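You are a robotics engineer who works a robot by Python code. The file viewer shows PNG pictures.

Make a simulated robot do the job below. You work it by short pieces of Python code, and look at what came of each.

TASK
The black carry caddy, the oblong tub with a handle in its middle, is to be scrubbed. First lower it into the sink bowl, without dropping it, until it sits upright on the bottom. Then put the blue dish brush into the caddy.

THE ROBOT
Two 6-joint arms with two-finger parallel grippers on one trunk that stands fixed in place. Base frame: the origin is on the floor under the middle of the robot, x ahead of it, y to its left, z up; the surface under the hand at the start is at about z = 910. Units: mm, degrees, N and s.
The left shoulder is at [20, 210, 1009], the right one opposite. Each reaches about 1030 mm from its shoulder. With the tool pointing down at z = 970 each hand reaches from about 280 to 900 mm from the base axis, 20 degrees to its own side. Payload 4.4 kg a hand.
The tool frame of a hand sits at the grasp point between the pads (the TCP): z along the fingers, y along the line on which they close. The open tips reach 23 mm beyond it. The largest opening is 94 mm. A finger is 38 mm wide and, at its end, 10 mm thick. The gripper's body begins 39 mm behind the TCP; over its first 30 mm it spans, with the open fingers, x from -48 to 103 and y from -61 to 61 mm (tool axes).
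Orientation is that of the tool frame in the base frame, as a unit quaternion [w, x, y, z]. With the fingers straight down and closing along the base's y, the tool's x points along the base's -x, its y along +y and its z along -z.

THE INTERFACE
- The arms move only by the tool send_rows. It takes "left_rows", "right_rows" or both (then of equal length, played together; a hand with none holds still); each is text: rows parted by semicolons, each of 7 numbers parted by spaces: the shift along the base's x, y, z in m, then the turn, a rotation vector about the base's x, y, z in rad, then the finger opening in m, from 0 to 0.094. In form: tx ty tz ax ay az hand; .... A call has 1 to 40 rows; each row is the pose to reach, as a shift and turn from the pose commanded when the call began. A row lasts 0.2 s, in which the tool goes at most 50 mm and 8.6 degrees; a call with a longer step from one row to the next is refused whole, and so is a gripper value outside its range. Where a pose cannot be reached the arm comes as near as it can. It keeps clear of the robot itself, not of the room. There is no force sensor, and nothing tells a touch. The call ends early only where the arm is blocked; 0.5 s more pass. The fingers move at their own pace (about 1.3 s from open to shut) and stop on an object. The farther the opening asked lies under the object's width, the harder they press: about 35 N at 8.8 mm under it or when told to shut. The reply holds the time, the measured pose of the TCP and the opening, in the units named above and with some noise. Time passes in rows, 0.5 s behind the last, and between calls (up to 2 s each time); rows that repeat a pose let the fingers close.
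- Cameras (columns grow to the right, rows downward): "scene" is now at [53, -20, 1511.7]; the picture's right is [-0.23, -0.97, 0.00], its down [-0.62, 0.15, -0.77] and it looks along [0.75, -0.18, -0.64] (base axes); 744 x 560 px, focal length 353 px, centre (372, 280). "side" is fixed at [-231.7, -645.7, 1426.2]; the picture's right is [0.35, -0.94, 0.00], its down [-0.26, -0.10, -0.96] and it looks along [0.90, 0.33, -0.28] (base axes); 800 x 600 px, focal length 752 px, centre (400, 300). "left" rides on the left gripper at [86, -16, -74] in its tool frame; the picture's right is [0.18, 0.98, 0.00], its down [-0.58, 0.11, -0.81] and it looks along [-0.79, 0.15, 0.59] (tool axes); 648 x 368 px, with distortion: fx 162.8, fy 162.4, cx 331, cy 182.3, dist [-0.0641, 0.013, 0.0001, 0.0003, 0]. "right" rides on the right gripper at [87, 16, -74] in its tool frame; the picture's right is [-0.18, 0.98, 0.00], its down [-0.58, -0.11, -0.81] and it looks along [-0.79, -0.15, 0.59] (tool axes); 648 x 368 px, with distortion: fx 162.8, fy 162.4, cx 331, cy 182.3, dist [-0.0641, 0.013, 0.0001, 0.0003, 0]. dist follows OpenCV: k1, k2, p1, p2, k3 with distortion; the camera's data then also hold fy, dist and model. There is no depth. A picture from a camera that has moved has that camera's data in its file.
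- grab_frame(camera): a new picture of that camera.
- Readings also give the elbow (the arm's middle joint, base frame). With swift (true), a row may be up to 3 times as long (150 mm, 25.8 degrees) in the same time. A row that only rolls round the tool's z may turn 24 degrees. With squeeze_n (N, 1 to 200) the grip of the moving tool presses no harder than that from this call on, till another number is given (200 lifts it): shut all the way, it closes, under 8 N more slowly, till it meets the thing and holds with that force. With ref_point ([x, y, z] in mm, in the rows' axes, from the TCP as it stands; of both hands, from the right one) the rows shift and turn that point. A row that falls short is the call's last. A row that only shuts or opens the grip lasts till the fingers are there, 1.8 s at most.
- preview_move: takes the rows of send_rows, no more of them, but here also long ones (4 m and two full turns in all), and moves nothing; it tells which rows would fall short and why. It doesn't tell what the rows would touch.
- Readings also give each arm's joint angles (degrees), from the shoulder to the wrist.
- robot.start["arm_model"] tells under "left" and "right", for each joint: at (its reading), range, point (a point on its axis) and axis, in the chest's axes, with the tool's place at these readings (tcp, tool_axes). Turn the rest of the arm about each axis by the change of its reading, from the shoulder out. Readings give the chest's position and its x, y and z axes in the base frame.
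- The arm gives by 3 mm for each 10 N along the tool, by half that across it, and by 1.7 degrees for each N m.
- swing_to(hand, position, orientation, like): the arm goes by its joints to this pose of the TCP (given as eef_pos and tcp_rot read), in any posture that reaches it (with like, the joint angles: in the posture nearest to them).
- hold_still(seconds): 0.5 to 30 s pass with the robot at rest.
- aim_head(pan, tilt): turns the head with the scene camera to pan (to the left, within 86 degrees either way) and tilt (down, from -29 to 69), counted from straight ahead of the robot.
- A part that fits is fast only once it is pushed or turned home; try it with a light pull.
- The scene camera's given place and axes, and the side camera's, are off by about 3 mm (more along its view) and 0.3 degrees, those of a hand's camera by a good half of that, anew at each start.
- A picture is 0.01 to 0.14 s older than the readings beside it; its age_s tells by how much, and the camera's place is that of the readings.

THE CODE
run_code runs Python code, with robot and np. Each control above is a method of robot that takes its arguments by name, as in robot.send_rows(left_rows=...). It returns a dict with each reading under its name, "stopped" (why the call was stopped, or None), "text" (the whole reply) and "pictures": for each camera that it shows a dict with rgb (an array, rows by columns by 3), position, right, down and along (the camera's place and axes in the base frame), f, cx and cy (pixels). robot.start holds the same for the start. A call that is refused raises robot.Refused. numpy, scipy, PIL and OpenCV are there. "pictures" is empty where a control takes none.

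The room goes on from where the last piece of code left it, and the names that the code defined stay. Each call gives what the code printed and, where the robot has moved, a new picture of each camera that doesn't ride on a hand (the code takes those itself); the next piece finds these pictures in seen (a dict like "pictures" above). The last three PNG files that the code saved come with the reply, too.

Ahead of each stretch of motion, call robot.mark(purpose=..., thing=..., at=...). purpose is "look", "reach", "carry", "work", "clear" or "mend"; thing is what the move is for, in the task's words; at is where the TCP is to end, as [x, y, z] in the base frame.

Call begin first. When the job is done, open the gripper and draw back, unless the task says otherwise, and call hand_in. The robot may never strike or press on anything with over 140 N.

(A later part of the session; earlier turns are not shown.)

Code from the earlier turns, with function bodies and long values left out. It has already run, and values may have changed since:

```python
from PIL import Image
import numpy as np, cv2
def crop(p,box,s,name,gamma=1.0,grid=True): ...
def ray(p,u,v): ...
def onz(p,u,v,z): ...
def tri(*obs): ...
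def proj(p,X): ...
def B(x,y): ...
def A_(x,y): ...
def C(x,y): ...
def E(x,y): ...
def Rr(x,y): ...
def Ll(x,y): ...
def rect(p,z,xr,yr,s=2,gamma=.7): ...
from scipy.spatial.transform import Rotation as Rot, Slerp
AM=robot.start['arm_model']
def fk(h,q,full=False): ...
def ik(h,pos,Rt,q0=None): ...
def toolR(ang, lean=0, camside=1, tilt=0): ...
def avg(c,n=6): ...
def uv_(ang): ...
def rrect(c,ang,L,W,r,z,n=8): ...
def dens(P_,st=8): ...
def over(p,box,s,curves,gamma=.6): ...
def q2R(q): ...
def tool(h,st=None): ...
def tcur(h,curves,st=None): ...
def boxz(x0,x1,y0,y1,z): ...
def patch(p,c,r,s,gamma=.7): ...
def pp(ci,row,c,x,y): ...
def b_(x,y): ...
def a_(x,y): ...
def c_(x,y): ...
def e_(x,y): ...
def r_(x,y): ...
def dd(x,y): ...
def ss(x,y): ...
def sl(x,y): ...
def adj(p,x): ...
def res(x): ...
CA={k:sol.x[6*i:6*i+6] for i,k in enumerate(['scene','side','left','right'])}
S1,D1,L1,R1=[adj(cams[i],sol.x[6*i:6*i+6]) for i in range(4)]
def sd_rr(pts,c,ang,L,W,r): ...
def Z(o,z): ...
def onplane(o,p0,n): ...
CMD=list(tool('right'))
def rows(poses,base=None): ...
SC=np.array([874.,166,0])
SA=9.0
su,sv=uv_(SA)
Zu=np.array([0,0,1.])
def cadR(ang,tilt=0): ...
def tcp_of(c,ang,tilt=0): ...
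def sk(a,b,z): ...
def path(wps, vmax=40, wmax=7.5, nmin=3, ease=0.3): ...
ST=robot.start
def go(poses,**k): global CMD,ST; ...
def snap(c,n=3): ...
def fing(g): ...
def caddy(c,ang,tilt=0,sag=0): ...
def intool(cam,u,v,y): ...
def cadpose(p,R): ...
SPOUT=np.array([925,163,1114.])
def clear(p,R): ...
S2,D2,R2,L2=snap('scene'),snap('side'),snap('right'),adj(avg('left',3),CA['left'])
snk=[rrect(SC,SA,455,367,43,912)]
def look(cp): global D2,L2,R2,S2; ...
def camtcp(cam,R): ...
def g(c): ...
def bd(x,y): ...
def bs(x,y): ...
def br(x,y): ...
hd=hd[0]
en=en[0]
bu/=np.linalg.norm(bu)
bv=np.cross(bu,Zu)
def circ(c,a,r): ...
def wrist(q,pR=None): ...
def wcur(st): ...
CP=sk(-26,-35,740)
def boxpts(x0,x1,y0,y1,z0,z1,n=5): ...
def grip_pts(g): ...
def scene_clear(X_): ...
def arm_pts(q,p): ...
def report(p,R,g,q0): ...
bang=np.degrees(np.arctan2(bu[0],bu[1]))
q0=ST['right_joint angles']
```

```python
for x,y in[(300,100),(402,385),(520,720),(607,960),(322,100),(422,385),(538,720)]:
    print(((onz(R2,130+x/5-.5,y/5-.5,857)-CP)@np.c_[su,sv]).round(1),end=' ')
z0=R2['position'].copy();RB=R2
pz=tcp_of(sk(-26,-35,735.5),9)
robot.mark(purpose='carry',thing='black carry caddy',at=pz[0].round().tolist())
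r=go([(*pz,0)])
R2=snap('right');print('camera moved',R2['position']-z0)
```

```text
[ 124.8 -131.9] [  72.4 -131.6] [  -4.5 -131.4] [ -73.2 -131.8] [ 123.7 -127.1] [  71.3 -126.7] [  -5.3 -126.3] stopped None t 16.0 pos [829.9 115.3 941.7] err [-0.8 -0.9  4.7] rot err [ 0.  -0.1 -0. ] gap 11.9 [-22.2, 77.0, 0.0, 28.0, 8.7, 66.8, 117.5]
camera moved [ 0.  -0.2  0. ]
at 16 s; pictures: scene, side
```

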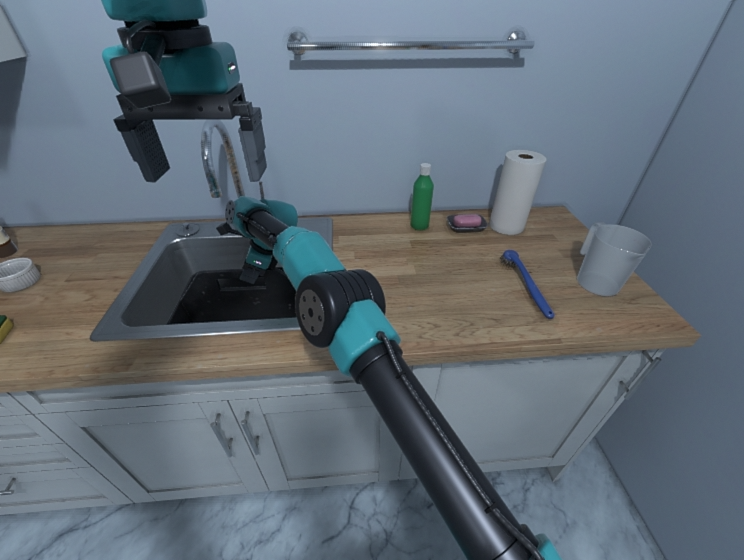

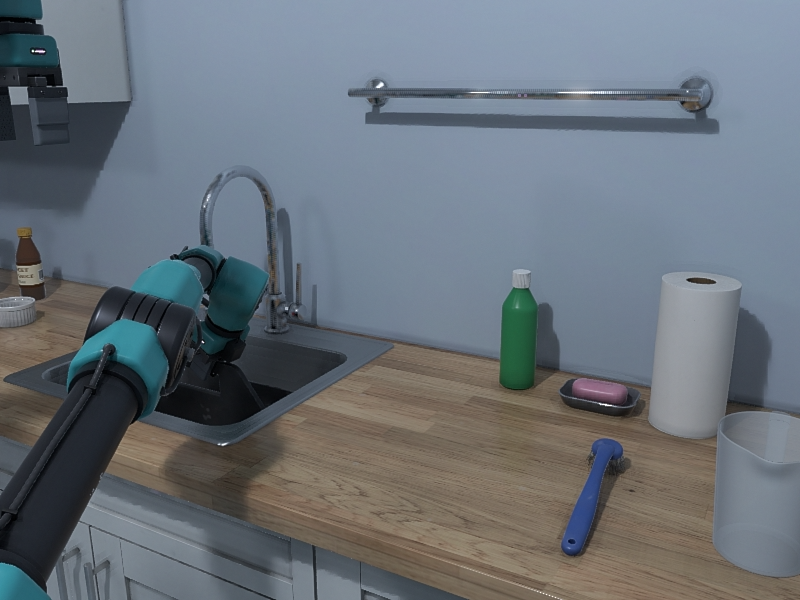

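```python
BL=14;BS=152
bp=en+bu*BS;bp[2]=952;bR=toolR(bang,BL,-1)
bpre=bp-bR[:,2]*60
A0,RA=CMD
B0=A0-RA[:,2]*62
sl_=Slerp([0,1],Rot.from_matrix([RA,bR]))
pout=path([(A0,RA,44),(B0,RA,44),(np.array([795.,-10,1040]),sl_(.12).as_matrix(),44),(np.array([700.,-420,1065]),sl_(.85).as_matrix(),46),(bpre,bR,46)],vmax=46,wmax=8,ease=.2)
allp=[(A0,RA,44)]+pout
print(len(allp),robot.preview_move(right_rows=rows(allp))['text'])
q=ST['right_joint angles']
for p,R,g in pout[:10]:
    q,e,o=report(p,R,g,q);print(p,q[3].round(),round(e,1),o['fing'],o['body'],o['cam'])
```

```text
23 every row is in reach
[830.6 115.5 938.8] 27.0 0.0 [ 15. 100. 113. 149.] [  4. 123. 111. 115.] [ 71. 184. 180.  56.]
[830.3 110.7 950. ] 28.0 0.0 [ 15. 106. 113. 141.] [  9. 129. 113. 110.] [ 82. 194. 188.  50.]
[828.2  97.6 974.2] 30.0 0.0 [ 15. 122. 117. 127.] [ 31. 144. 116. 108.] [106. 216. 204.  48.]
[ 821.9   69.9 1002.9] 35.0 0.0 [ 28. 143. 127. 128.] [ 56. 163. 121. 117.] [135. 244. 223.  57.]
[ 809.3   33.1 1026. ] 42.0 0.0 [ 38. 146. 113. 148.] [ 85. 184. 131. 139.] [123. 265. 227.  90.]
[ 795.6   -7.8 1039.7] 48.0 0.0 [ 70. 150. 100. 178.] [123. 200. 145. 173.] [112. 265. 220. 130.]
[ 783.7  -51.3 1045.2] 54.0 0.0 [106. 155. 100. 213.] [156. 207. 152. 211.] [138. 264. 212. 172.]
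[ 772.7  -94.3 1049.8] 58.0 0.0 [141. 159. 104. 251.] [189. 213. 158. 249.] [173. 266. 211. 216.]
[ 762.9 -134.6 1053.5] 61.0 0.0 [174. 163. 108. 288.] [219. 218. 163. 286.] [206. 266. 211. 259.]
[ 753.8 -173.4 1056.5] 65.0 0.0 [205. 166. 111. 325.] [248. 222. 167. 321.] [239. 266. 211. 302.]
at 16 s; pictures: scene, side
```

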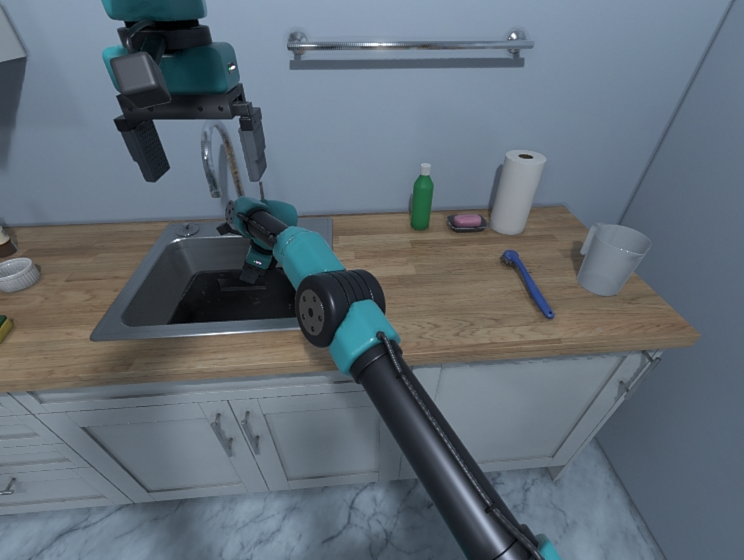

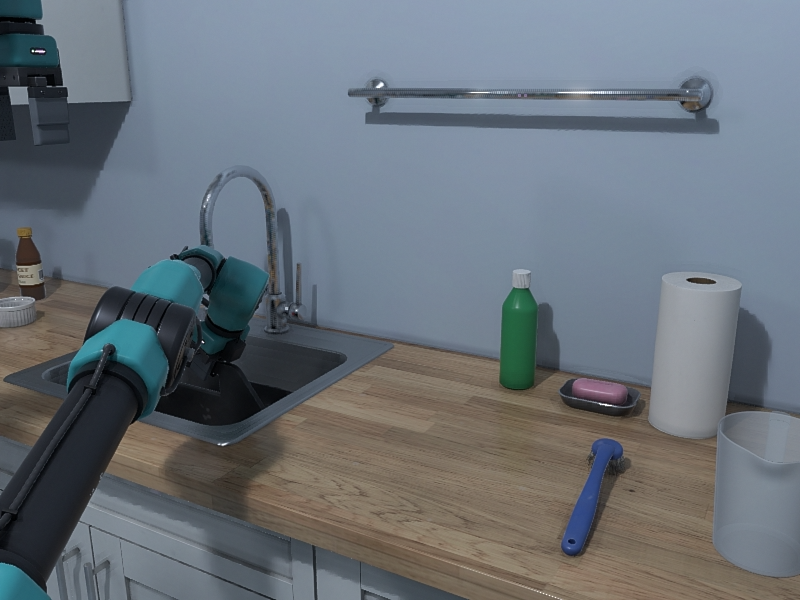

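```python
robot.mark(purpose='clear',thing='black carry caddy',at=B0.round().tolist())
r=go([(A0,RA,44)])
assert r['right_finger_gap']>36
robot.mark(purpose='reach',thing='blue dish brush',at=bp.round().tolist())
r=go(pout)
S2,D2,R2,L2=snap('scene'),snap('side'),snap('right'),adj(avg('left',3),CA['left'])
BC=[(-8,916),(28,917),(58,920),(90,924.5),(124,931),(150,939),(172,944),(195,943),(215,937)]
bl=[np.array([np.r_[(en+bu*s)[:2],z] for s,z in BC])]
cv=caddy(CP,9)+snk
Image.fromarray(np.vstack([over(S2,(80,200,380,350),4,cv),over(D2,(50,300,350,460),4,cv)])).save('a.png')
Image.fromarray(over(R2,(200,0,460,240),4,bl+tcur('right',fing(46),ST),.8)).save('b.png')
Image.fromarray(over(D2,(480,300,720,570),4,bl+tcur('right',fing(46),ST),.8)).save('c.png')
```

```text
stopped None t 16.8 pos [830.5 114.7 937.9] err [-0.2 -1.5  0.9] rot err [ 0.  -0.1 -0. ] gap 44.0 [-22.1, 77.6, 0.0, 27.2, 8.7, 67.0, 117.5]
stopped None t 21.6 pos [ 665.1 -581.1 1010.3] err [-1.6  0.3  0.1] rot err [ 0.3 -0.  -0.2] gap 45.6 [19.7, 34.1, 0.0, 77.3, -19.1, 49.4, -7.1]
at 22 s; pictures: scene, side, a.png, b.png, c.png
```

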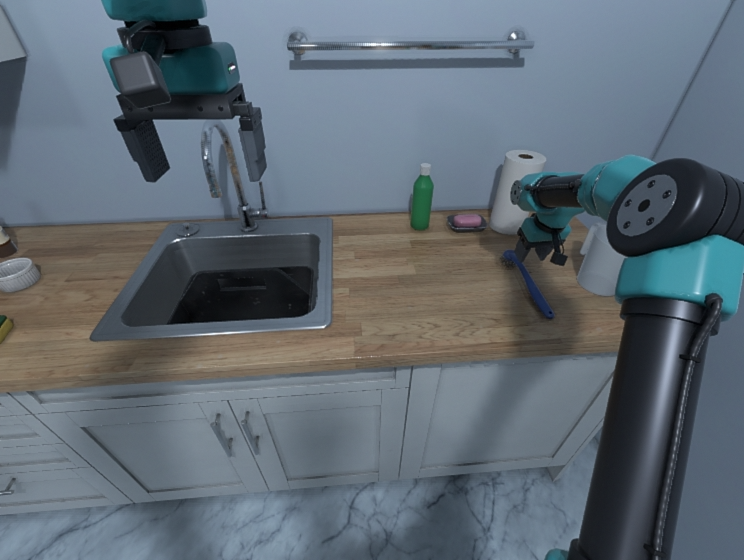

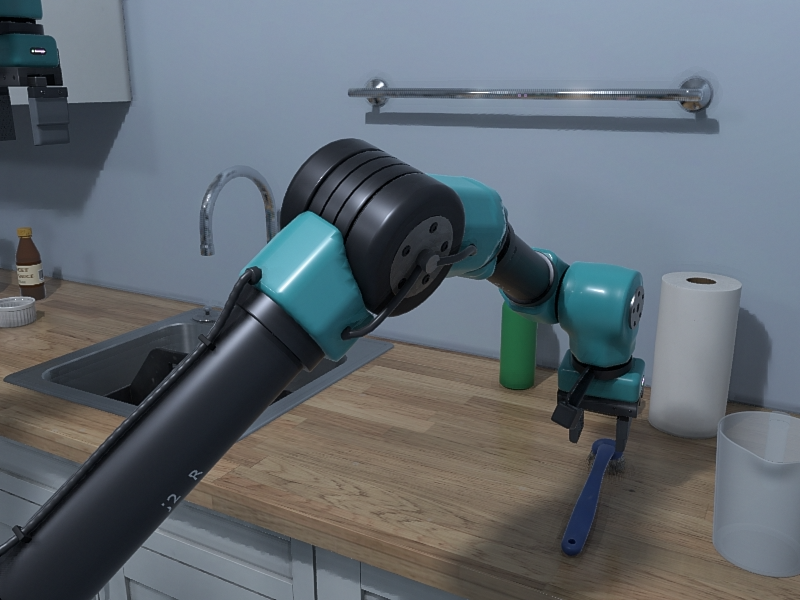

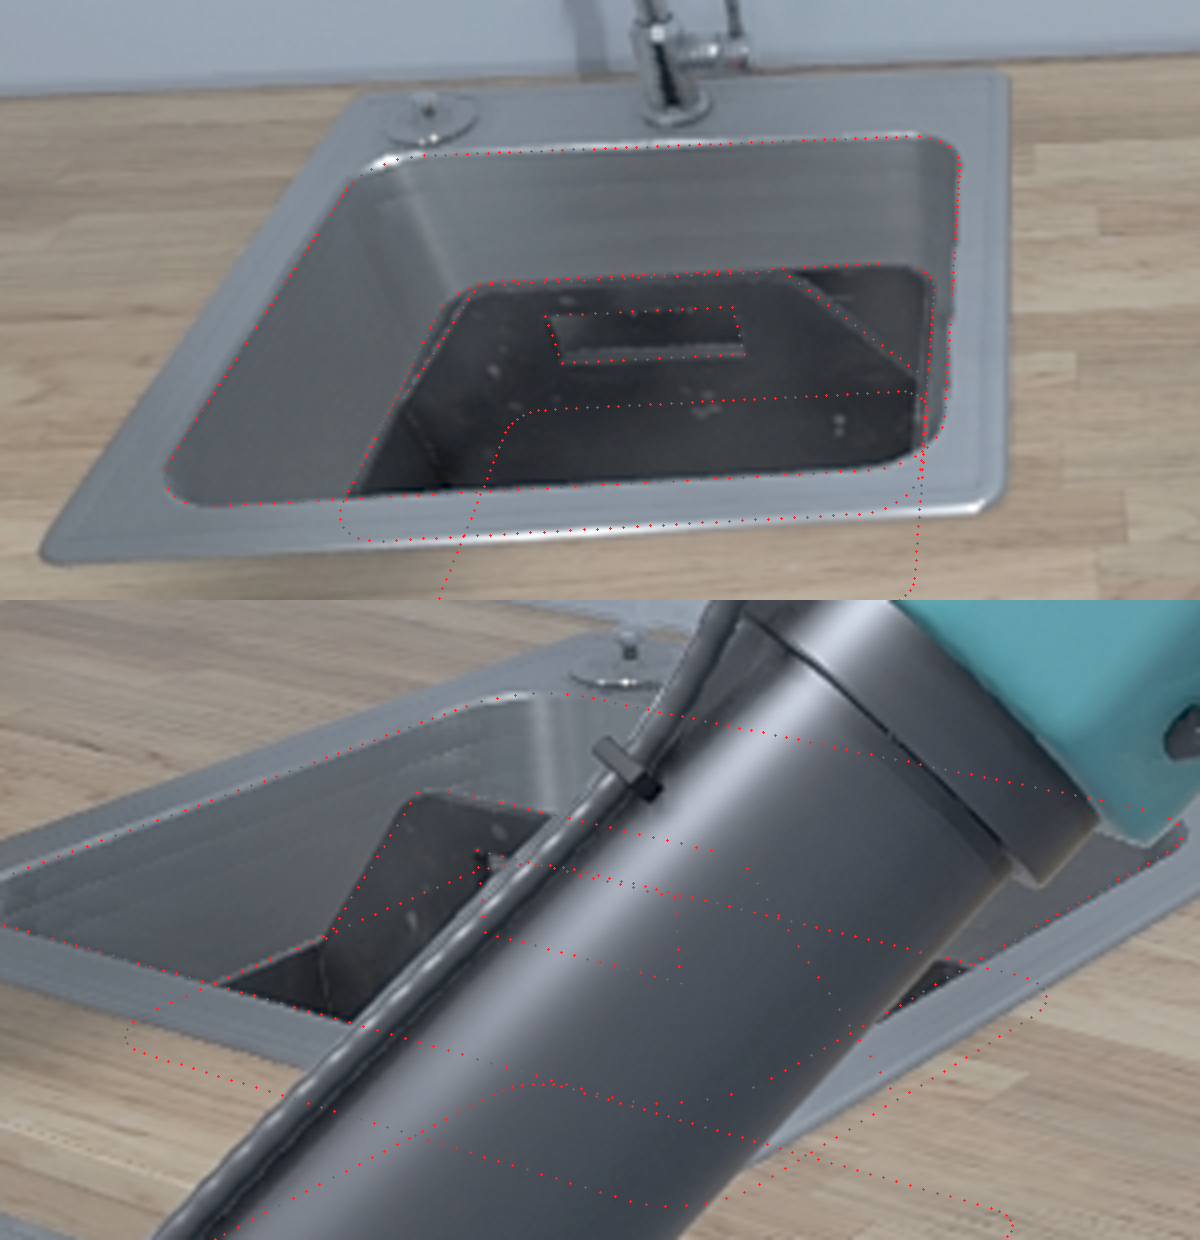

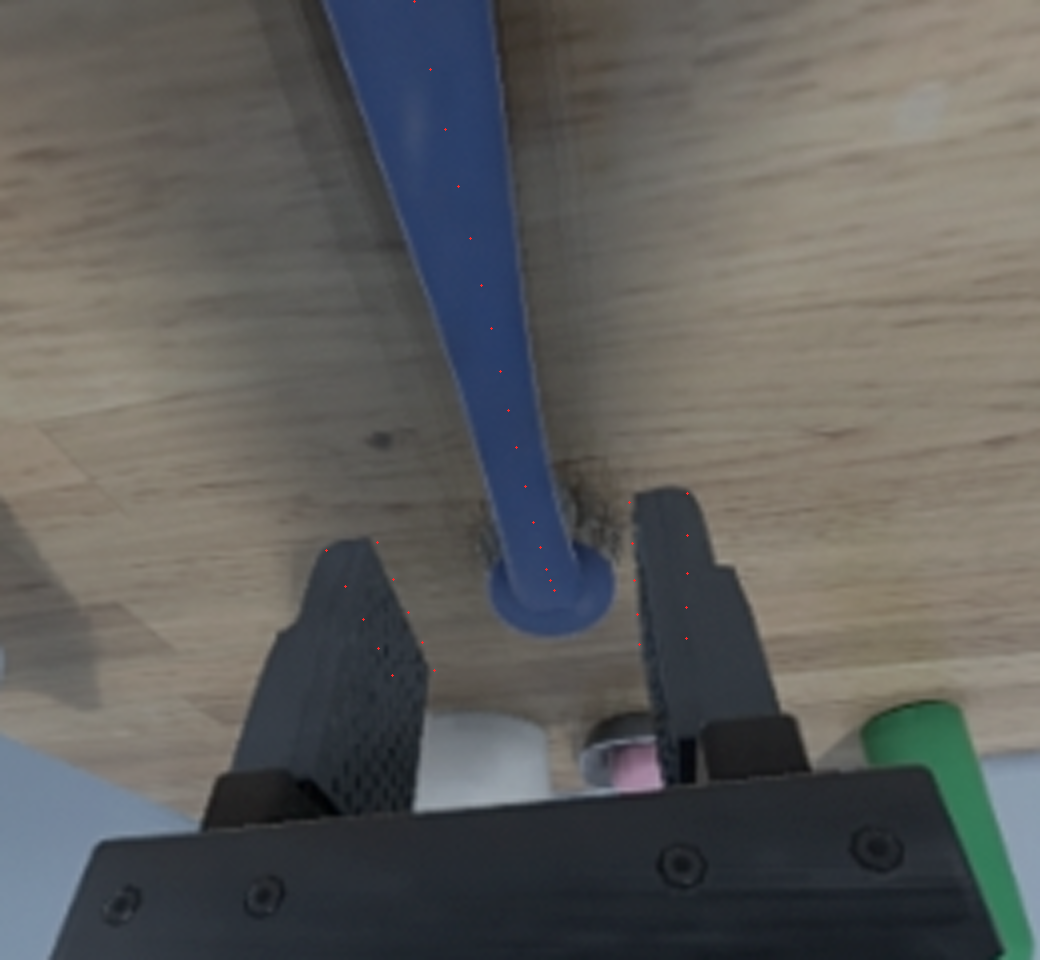

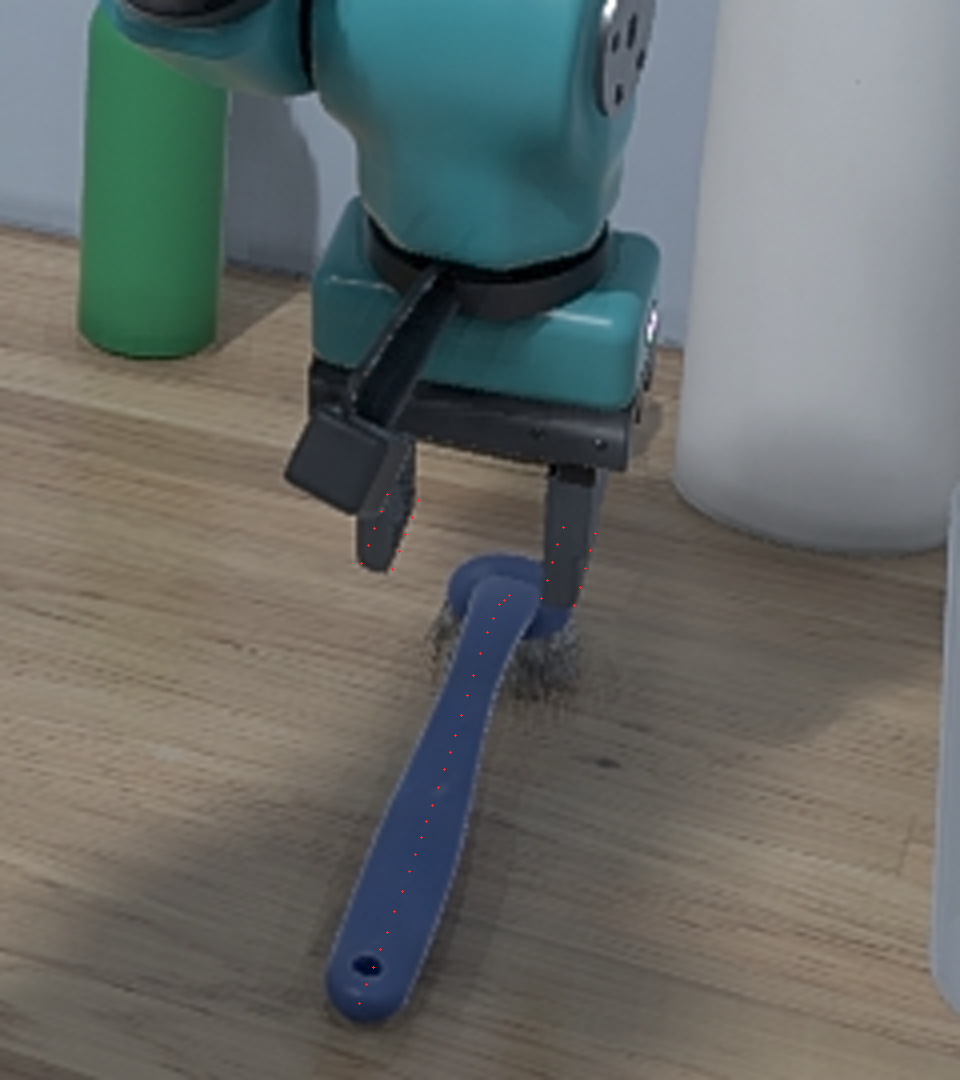

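```python
bp[2]=950
robot.mark(purpose='reach',thing='blue dish brush',at=bp.round().tolist())
r=go(path([(*CMD,46),(bp,bR,38)],vmax=24,nmin=4)+[(bp,bR,0)])
S2,D2,R2=snap('scene'),snap('side'),snap('right')
Image.fromarray(over(R2,(180,0,480,240),4,bl,.8)).save('b.png')
Image.fromarray(over(D2,(500,360,700,570),4,bl,.8)).save('c.png')
RBG=R2
```

```text
stopped None t 23.5 pos [ 680.9 -583.5  950.2] err [-0.3 -1.   0.2] rot err [ 0.3 -0.  -0.2] gap 16.3 [21.0, 39.1, 0.0, 76.8, -20.0, 44.6, -6.7]
at 24 s; pictures: scene, side, b.png, c.png
```

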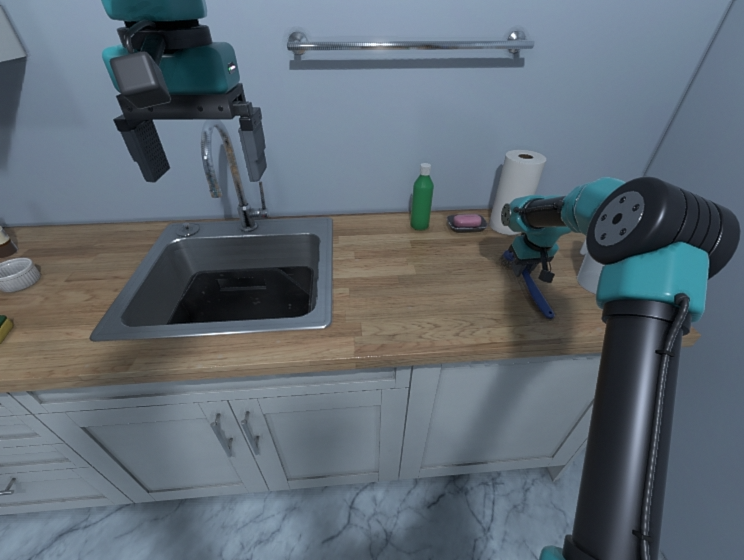

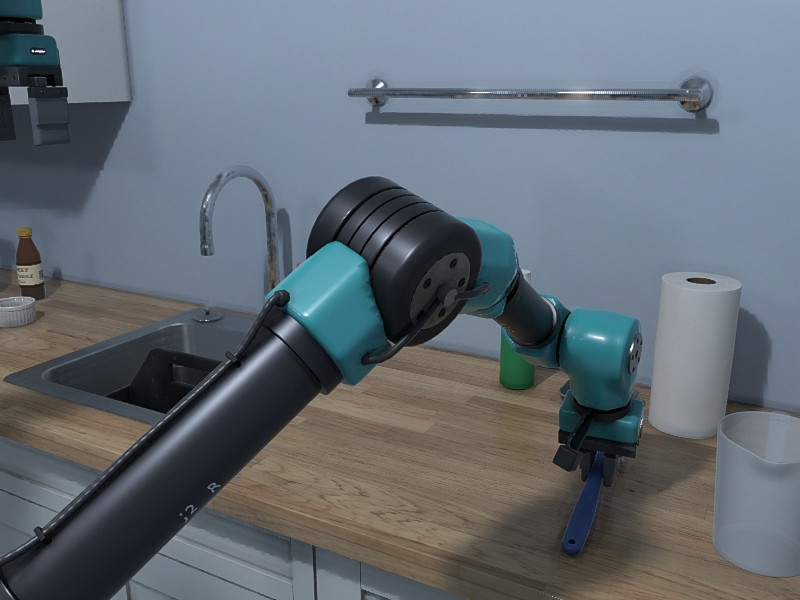

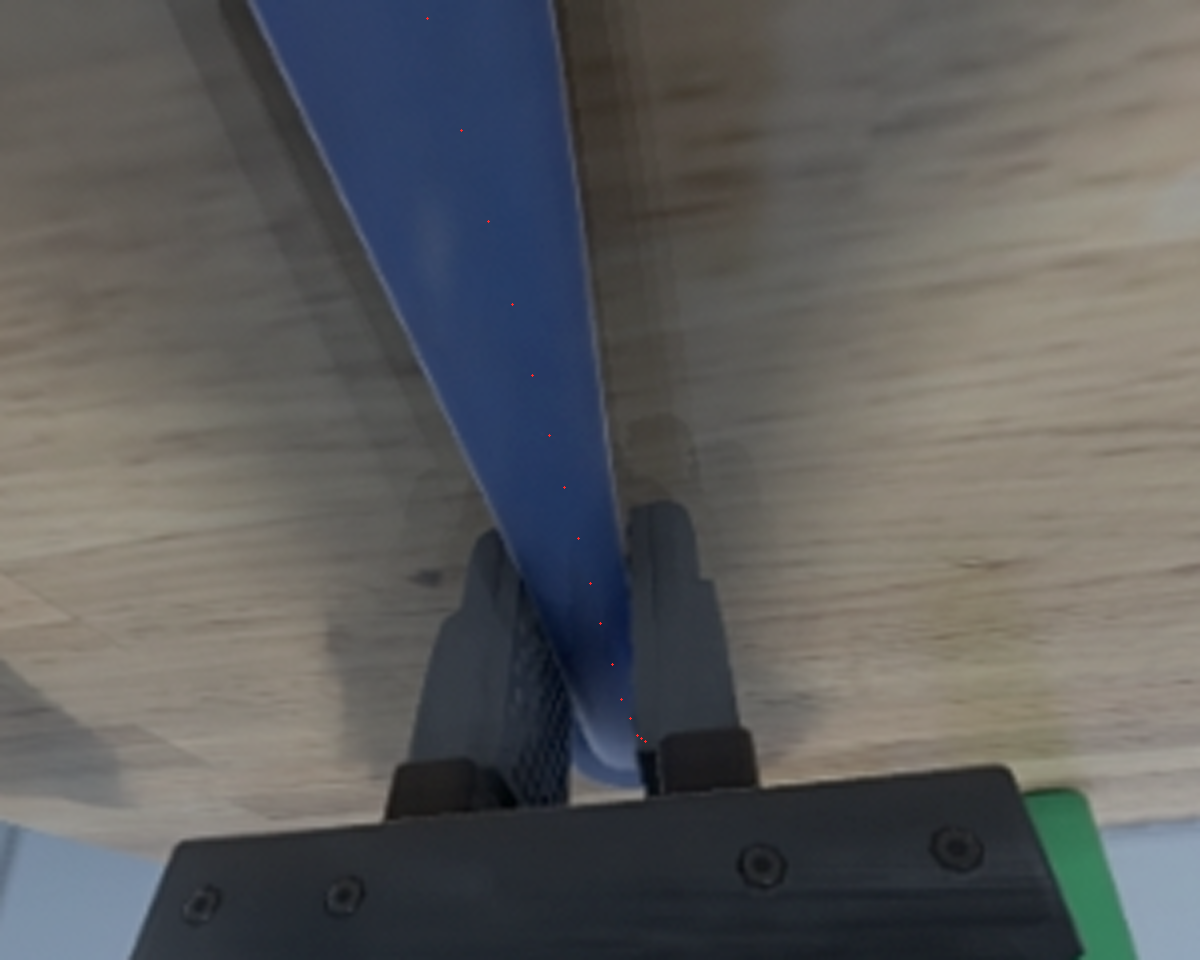

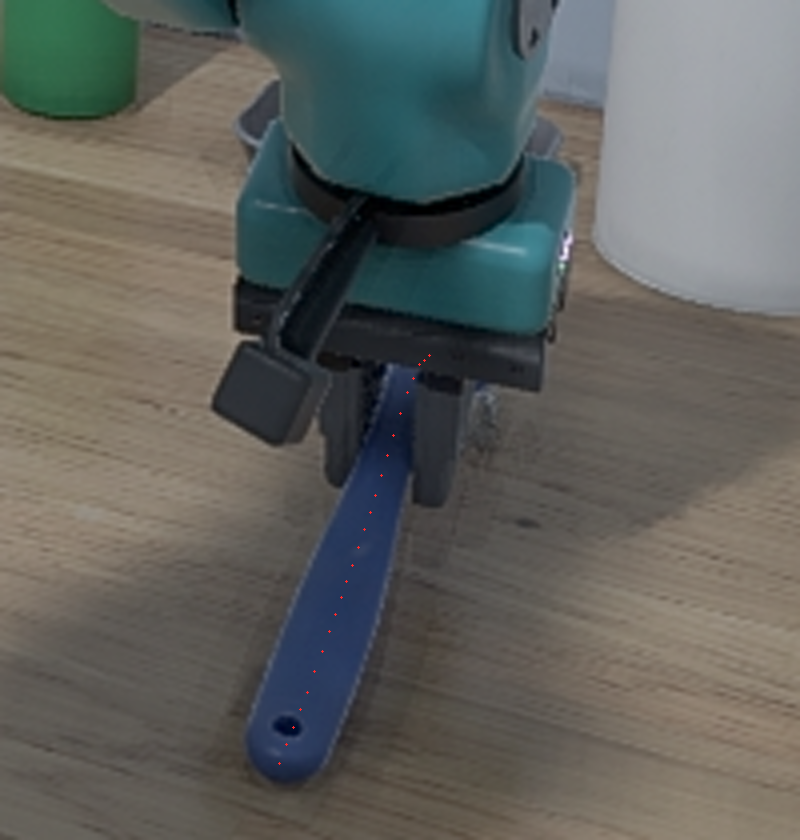

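```python
brp=np.vstack([[np.r_[(en+bu*s+bv*w)[:2],z+dz] for s,z in BC[:7] for w in(-13,13) for dz in(-6,6)],[np.r_[(en+bu*(215+27*np.cos(t))+bv*27*np.sin(t))[:2],z] for t in np.linspace(0,6.28,13) for z in(910,944)]])
brt=(brp-bp)@bR
def cp(a,b,z):
    p=CP+su*a+sv*b;p[2]=z;return p
TR=toolR(9,BL,-1,4.5)
hovb=cp(20,-68,935);dn=cp(22,-59,785)
sl_=Slerp([0,1],Rot.from_matrix([bR,TR]))
pc=path([(*CMD,0),(bp+[0,6,45],bR,0),(np.array([700.,-400,1035]),sl_(.35).as_matrix(),0),(np.array([738.,-30,1030]),sl_(.9).as_matrix(),0),(cp(2,-72,990),TR,0),(hovb,TR,0)],vmax=46,wmax=8,ease=.2)
pd=path([(hovb,TR,0),(cp(22,-62,835),TR,0),(dn,TR,0)],vmax=22,ease=.4)
print(len(pc),len(pd),robot.preview_move(right_rows=rows(pc+pd))['text'])
q=ST['right_joint angles']
for p,R,g in pc+pd:
    q,e,o=report(p,R,18,q);bx=brt@R.T+p
    print(p,q[3].round(),round(e,1),'brush',scene_clear(bx)[:3],round(bx[:,2].min()),*[f'{k}{v[:3]}' for k,v in o.items() if k!='fing'],min(v[3] for v in o.values()))
```

```text
24 12 every row is in reach
[ 681.2 -582.5  951.6] 77.0 0.0 brush [ 460.   54. -574.] 912 body[498. 125.  70.] cam[521. 122.  67.] wrist[516. 181. 126.] fore[554. 258. 203.] 669.0
[ 681.2 -582.1  961.9] 77.0 0.0 brush [466.  64.   9.] 922 body[504. 135.  80.] cam[527. 132.  77.] wrist[522. 192. 137.] fore[560. 267. 212.] 669.0
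[ 681.2 -579.2  985.8] 76.0 0.0 brush [478.  88.  33.] 946 body[516. 159. 104.] cam[539. 156. 101.] wrist[534. 215. 160.] fore[571. 289. 234.] 666.0
[ 683.  -554.8 1010.7] 77.0 0.0 brush [472. 112.  57.] 970 body[513. 184. 129.] cam[539. 181. 126.] wrist[533. 240. 185.] fore[570. 312. 257.] 644.0
[ 687.5 -512.9 1023. ] 79.0 0.0 brush [441. 124.  69.] 982 body[487. 196. 141.] cam[524. 192. 137.] wrist[512. 252. 197.] fore[554. 325. 270.] 607.0
[ 692.3 -469.9 1030.1] 82.0 0.0 brush [404. 130.  75.] 988 body[458. 203. 148.] cam[504. 199. 144.] wrist[488. 259. 204.] fore[533. 333. 278.] 570.0
[ 697.2 -425.7 1034.2] 84.0 0.0 brush [366. 134.  79.] 992 body[427. 206. 151.] cam[482. 202. 147.] wrist[462. 263. 208.] fore[511. 338. 283.] 532.0
[ 702.  -381.2 1035. ] 85.0 0.0 brush [326. 134.  79.] 992 body[395. 207. 152.] cam[456. 202. 147.] wrist[433. 264. 209.] fore[486. 340. 285.] 495.0
[ 706.4 -336.6 1034.9] 86.0 0.0 brush [287. 134.  79.] 992 body[363. 206. 151.] cam[429. 202. 147.] wrist[403. 263. 208.] fore[461. 341. 286.] 459.0
[ 710.8 -291.9 1034.6] 86.0 0.0 brush [247. 134.  79.] 992 body[332. 206. 151.] cam[402. 201. 146.] wrist[375. 263. 208.] fore[436. 341. 286.] 423.0
[ 715.1 -247.3 1034.2] 86.0 0.0 brush [208. 133.  78.] 991 body[301. 205. 150.] cam[374. 201. 146.] wrist[346. 263. 208.] fore[410. 341. 286.] 389.0
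[ 719.5 -202.7 1033.6] 85.0 0.0 brush [171. 133.  78.] 991 body[268. 204. 149.] cam[346. 200. 145.] wrist[317. 262. 207.] fore[385. 341. 286.] 355.0
[ 723.9 -158.1 1032.9] 83.0 0.0 brush [135. 132.  77.] 990 body[235. 203. 148.] cam[315. 200. 145.] wrist[284. 261. 206.] fore[359. 340. 285.] 323.0
[ 728.6 -113.5 1032.1] 81.0 0.0 brush [100. 132.  77.] 990 body[202. 202. 147.] cam[282. 199. 144.] wrist[250. 261. 206.] fore[333. 339. 284.] 290.0
[ 733.4  -69.  1031. ] 78.0 0.0 brush [ 69. 131.  76.] 989 body[167. 201. 146.] cam[247. 198. 143.] wrist[216. 260. 205.] fore[307. 337. 282.] 251.0
[ 738.7  -24.5 1029.8] 74.0 0.0 brush [ 43. 130.  75.] 988 body[133. 200. 145.] cam[213. 197. 142.] wrist[182. 258. 203.] fore[281. 334. 279.] 215.0
[ 743.9   19.9 1026.8] 69.0 0.0 brush [ 48. 127.  72.] 985 body[100. 197. 143.] cam[178. 194. 139.] wrist[148. 255. 200.] fore[254. 330. 275.] 184.0
[ 749.3   64.1 1021.1] 64.0 0.0 brush [ 46. 122.  67.] 979 body[ 78. 191. 138.] cam[143. 188. 133.] wrist[117. 251. 200.] fore[226. 322. 267.] 152.0
[ 755.1  107.6 1012.2] 57.0 0.0 brush [ 43. 113.  58.] 970 body[ 99. 182. 129.] cam[109. 179. 129.] wrist[109. 242. 191.] fore[217. 311. 256.] 127.0
[761.9 148.3 997.4] 50.0 0.0 brush [37. 99. 54.] 955 body[ 85. 167. 115.] cam[ 85. 165. 116.] wrist[147. 228. 177.] fore[246. 294. 239.] 112.0
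[767.9 169.1 969.3] 46.0 0.0 brush [34. 75. 56.] 927 body[ 58. 139.  89.] cam[ 69. 137.  91.] wrist[120. 200. 150.] fore[230. 266. 211.] 112.0
[770.2 174.5 946.4] 45.0 0.0 brush [32. 55. 56.] 904 body[ 36. 116.  68.] cam[ 65. 115.  72.] wrist[ 98. 177. 129.] fore[213. 244. 189.] 112.0
[771.2 176.  936.5] 45.0 0.0 brush [32. 47. 56.] 894 body[ 27. 106.  60.] cam[ 62. 105.  65.] wrist[ 88. 168. 120.] fore[205. 235. 180.] 110.0
[771.3 176.2 935. ] 45.0 0.0 brush [31. 46. 56.] 893 body[ 26. 105.  58.] cam[ 61. 104.  64.] wrist[ 87. 166. 118.] fore[204. 234. 179.] 110.0
[771.4 176.2 934.3] 45.0 0.0 brush [31. 46. 56.] 892 body[ 26. 104.  58.] cam[ 61. 103.  63.] wrist[ 86. 165. 118.] fore[203. 233. 178.] 110.0
[771.7 176.3 929.5] 45.0 0.0 brush [31. 42. 55.] 888 body[22. 99. 54.] cam[60. 98. 60.] wrist[ 82. 161. 113.] fore[200. 228. 173.] 111.0
[772.4 176.5 918.4] 46.0 0.0 brush [30. 36. 55.] 876 body[16. 88. 46.] cam[59. 87. 53.] wrist[ 72. 150. 103.] fore[192. 218. 163.] 111.0
[773.5 176.8 901.2] 46.0 0.0 brush [29. 32. 56.] 859 body[15. 71. 36.] cam[58. 71. 46.] wrist[ 56. 133.  88.] fore[180. 202. 147.] 114.0
[774.8 177.  880.7] 46.0 0.0 brush [28. 31. 57.] 839 body[13. 51. 33.] cam[56. 52. 45.] wrist[ 40. 113.  71.] fore[167. 183. 128.] 120.0
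[776.1 177.2 859.9] 46.0 0.0 brush [27. 30. 59.] 818 body[12. 31. 33.] cam[55. 34. 45.] wrist[27. 93. 55.] fore[154. 163. 108.] 129.0
[777.3 177.2 839. ] 45.0 0.0 brush [26. 28. 60.] 797 body[11. 13. 33.] cam[54. 23. 44.] wrist[25. 73. 44.] fore[142. 144.  89.] 140.0
[778.6 177.2 818.6] 45.0 0.0 brush [24. 26. 61.] 777 body[10. 10. 32.] cam[53. 21. 45.] wrist[23. 54. 41.] fore[131. 124.  69.] 152.0
[779.6 177.  801.5] 44.0 0.0 brush [23. 24. 62.] 759 body[ 9.  9. 33.] cam[52. 20. 46.] wrist[16. 39. 37.] fore[123. 108.  53.] 163.0
[780.2 176.8 790.4] 43.0 0.0 brush [23. 23. 63.] 748 body[ 8.  8. 34.] cam[51. 19. 47.] wrist[12. 30. 26.] fore[119.  97.  42.] 171.0
[780.5 176.8 785.7] 43.0 0.0 brush [22. 23. 63.] 744 body[ 8.  7. 34.] cam[51. 19. 47.] wrist[12. 26. 21.] fore[117.  93.  38.] 174.0
[780.5 176.8 785. ] 43.0 0.0 brush [22. 22. 63.] 743 body[ 8.  7. 34.] cam[51. 19. 47.] wrist[12. 26. 20.] fore[117.  92.  37.] 175.0
at 24 s; pictures: scene, side
```

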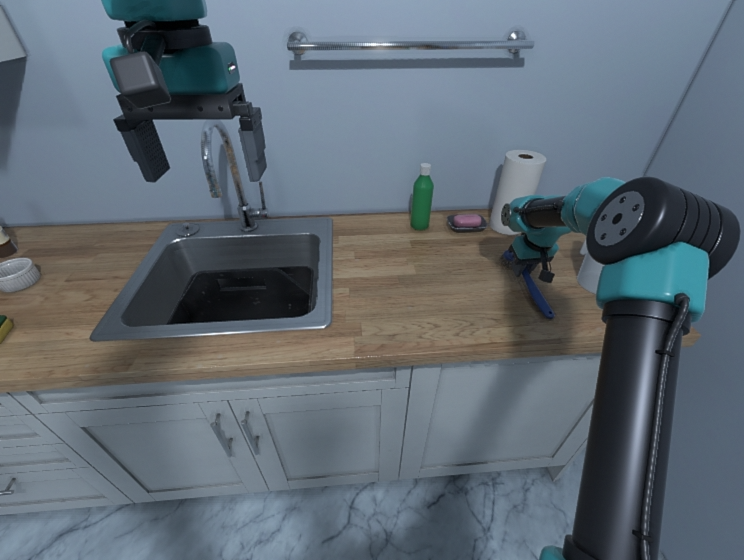

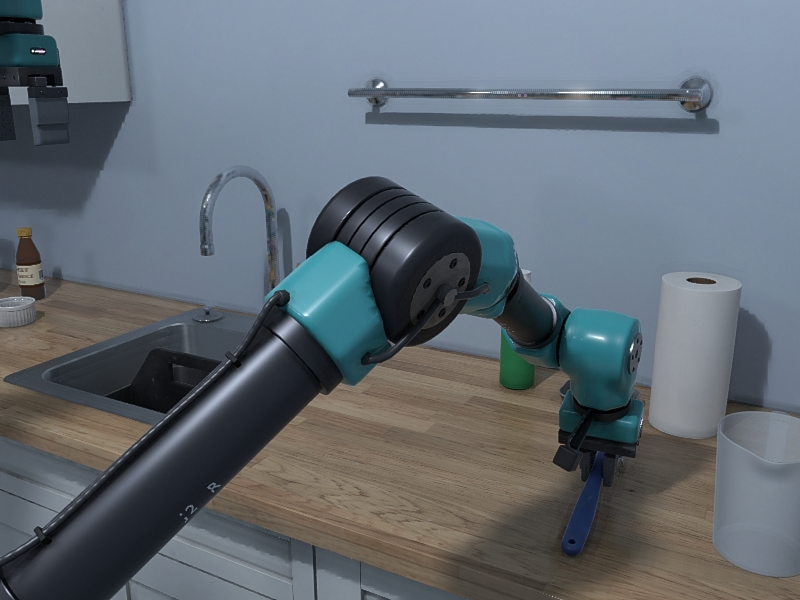

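```python
pL,RL=tool('left',ST);lp=np.vstack(list(grip_pts(94).values()))@RL.T+pL
q=ST['right_joint angles'];dm=[]
for p,R,g in pc:
    q,e=ik('right',p,R,q);dm.append(np.linalg.norm(lp-fk('right',q,True)[2][3],axis=1).min())
print('elbow to left hand',np.round(dm));assert min(dm)>125
robot.mark(purpose='carry',thing='blue dish brush',at=dn.round().tolist())
r=go(pc)
S2,D2,R2,L2=snap('scene'),snap('side'),snap('right'),adj(avg('left',3),CA['left'])
cv=caddy(CP,9)+snk
blt=[(bl[0]-bp)@bR]
cb=tcur('right',blt,ST)
Image.fromarray(np.vstack([over(S2,(80,200,380,370),4,cv+cb),over(L2,(250,70,450,190),6,cv+cb)])).save('a.png')
Image.fromarray(over(R2,(100,0,560,260),3,cv+cb,.5)).save('b.png')
Image.fromarray(over(D2,(50,250,350,460),4,cv+cb)).save('c.png')
```

```text
elbow to left hand [457. 455. 451. 439. 424. 409. 393. 376. 358. 339. 317. 295. 270. 244. 218. 190. 164. 142. 131. 139. 159. 171. 177. 178.]
stopped None t 28.8 pos [769.9 175.1 936.4] err [-1.4 -1.1  1.4] rot err [ 0.2  0.3 -0.3] gap 16.3 [-31.0, 72.5, 0.0, 45.6, -10.4, 60.3, -46.4]
at 29 s; pictures: scene, side, a.png, b.png, c.png
```

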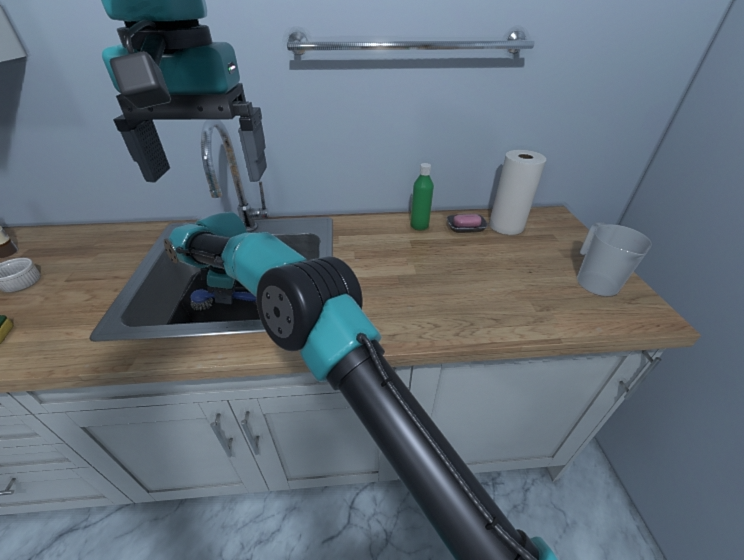

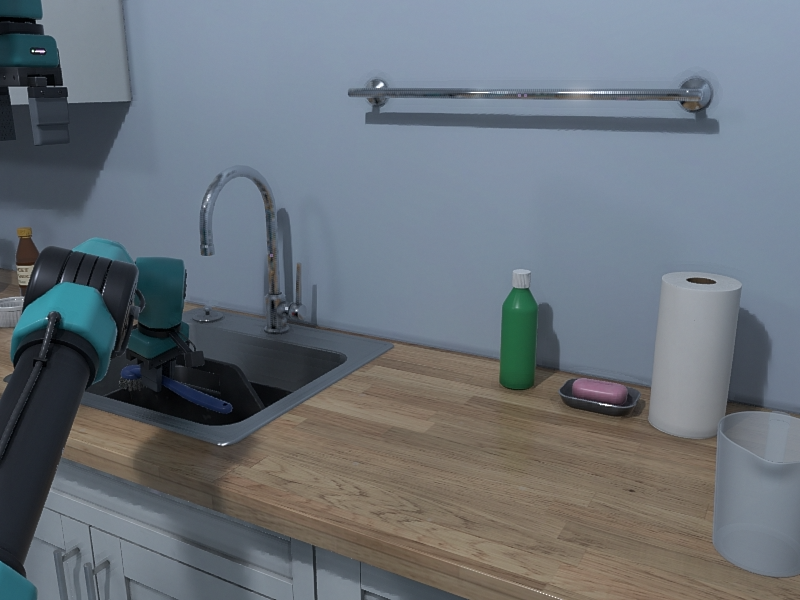

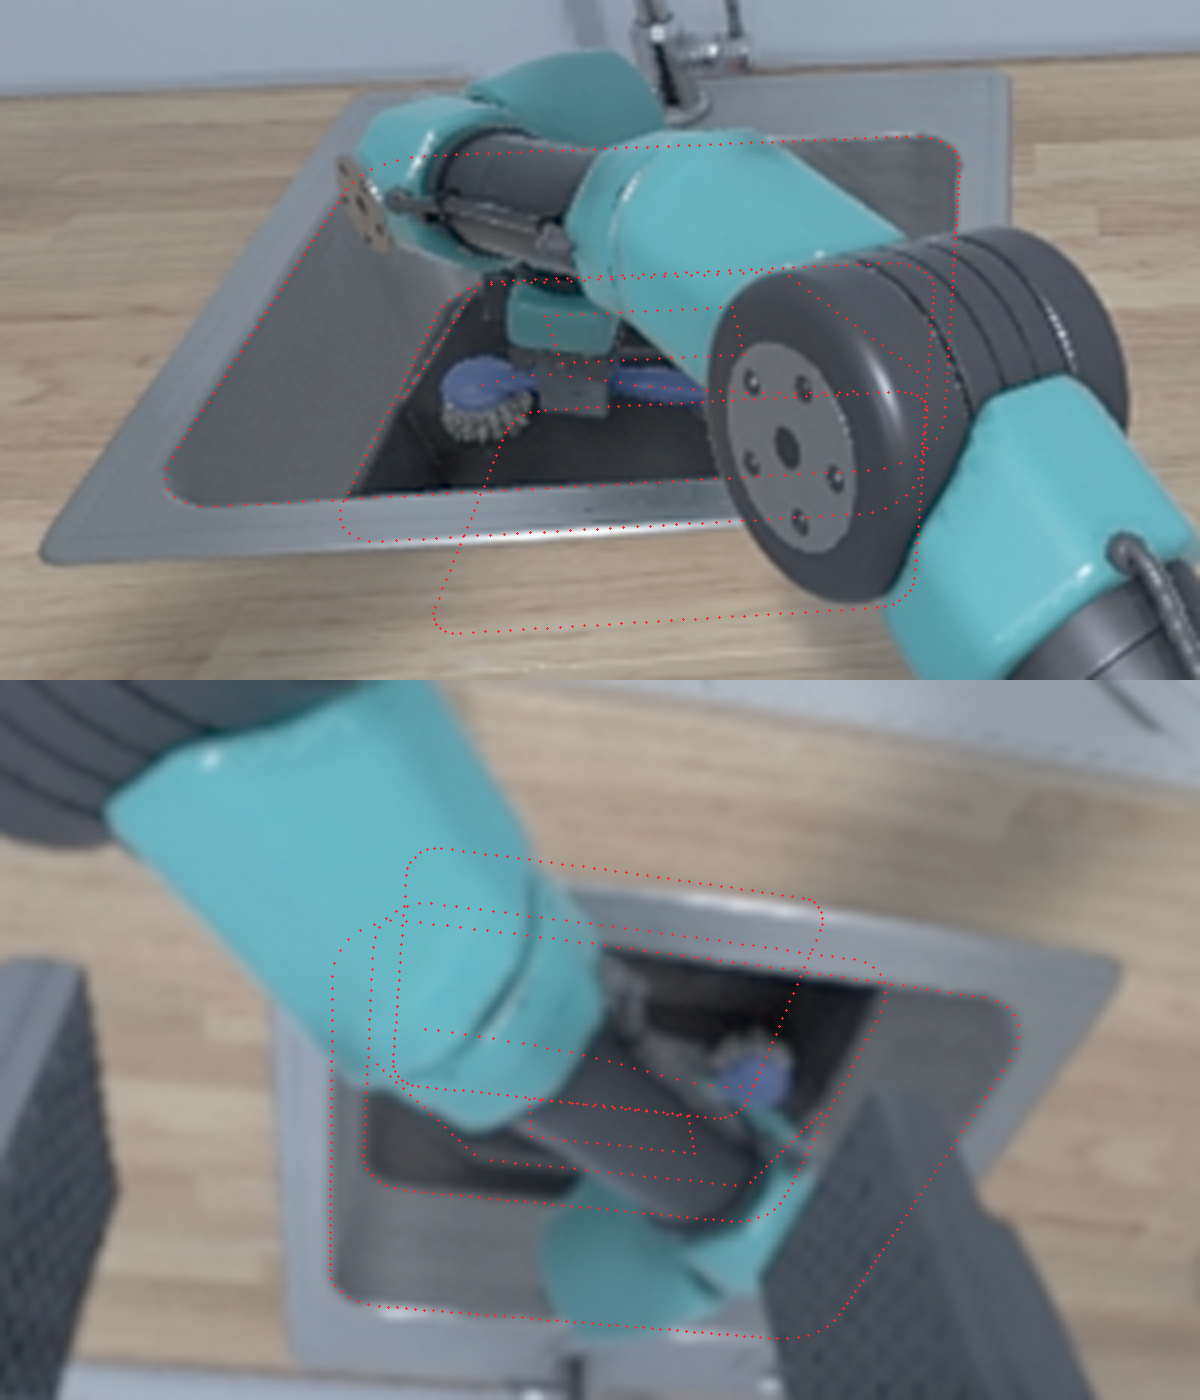

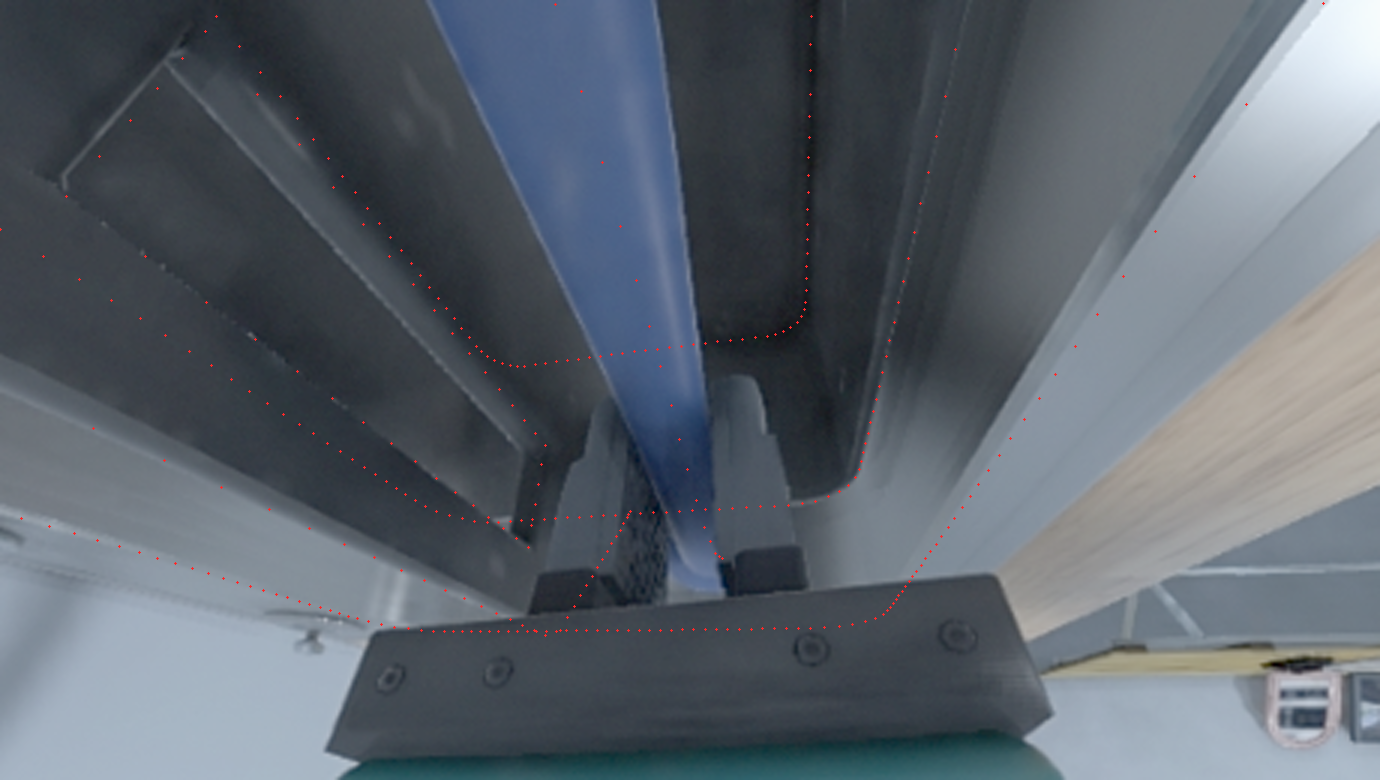

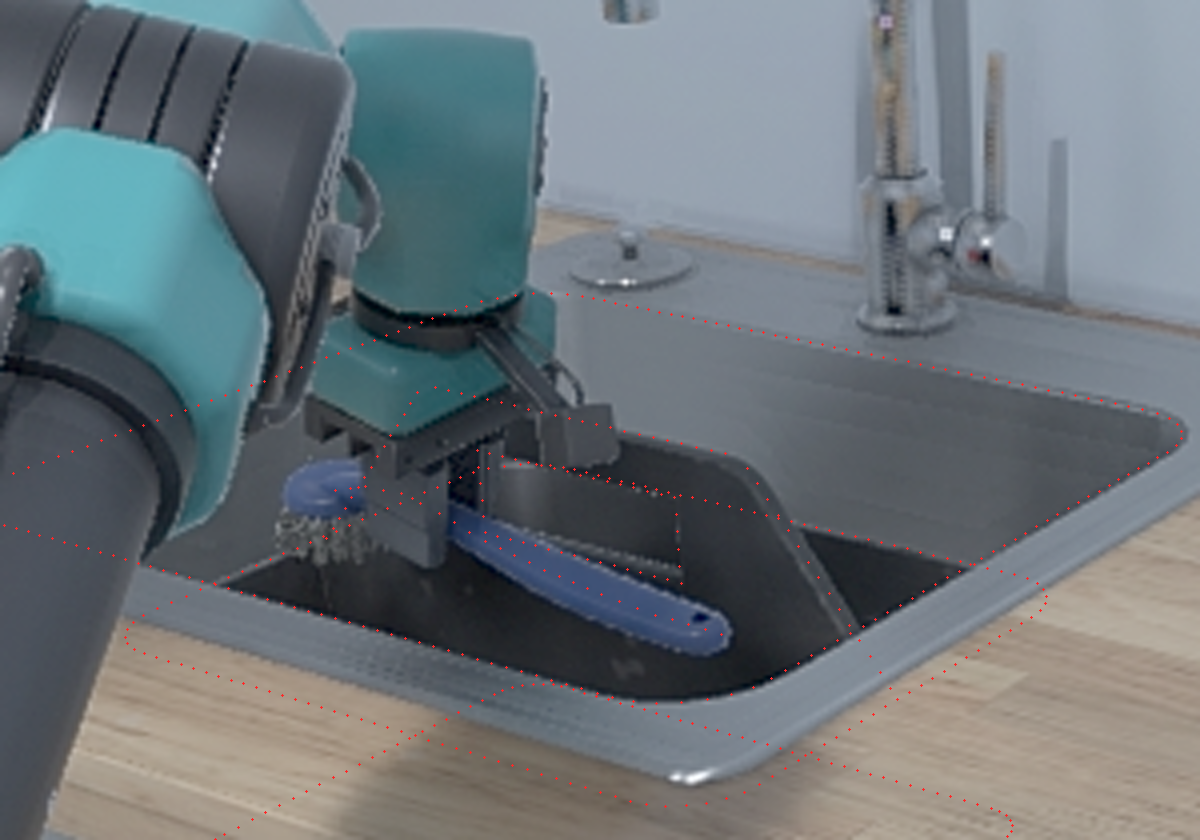

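```python
RBH=R2
dn=cp(22,-58.5,784)
pd=path([(*CMD,0),(cp(22,-62,835),TR,0),(dn,TR,0)],vmax=22,ease=.4)
robot.mark(purpose='carry',thing='blue dish brush',at=dn.round().tolist())
r=go(pd)
S2,D2,R2=snap('scene'),snap('side'),snap('right')
cb=tcur('right',blt,ST)
Image.fromarray(np.vstack([over(RBH,(100,0,560,240),3,[],.5),over(R2,(100,0,560,240),3,cv[:2]+cb,.45)])).save('b.png')
Image.fromarray(over(D2,(50,300,350,460),4,cv)).save('c.png')
```

```text
stopped None t 31.6 pos [780.2 175.6 784.9] err [-0.8 -1.1  0.9] rot err [ 0.2  0.3 -0.3] gap 16.3 [-27.4, 83.8, 0.0, 43.0, -11.4, 51.2, -48.0]
at 32 s; pictures: scene, side, b.png, c.png
```

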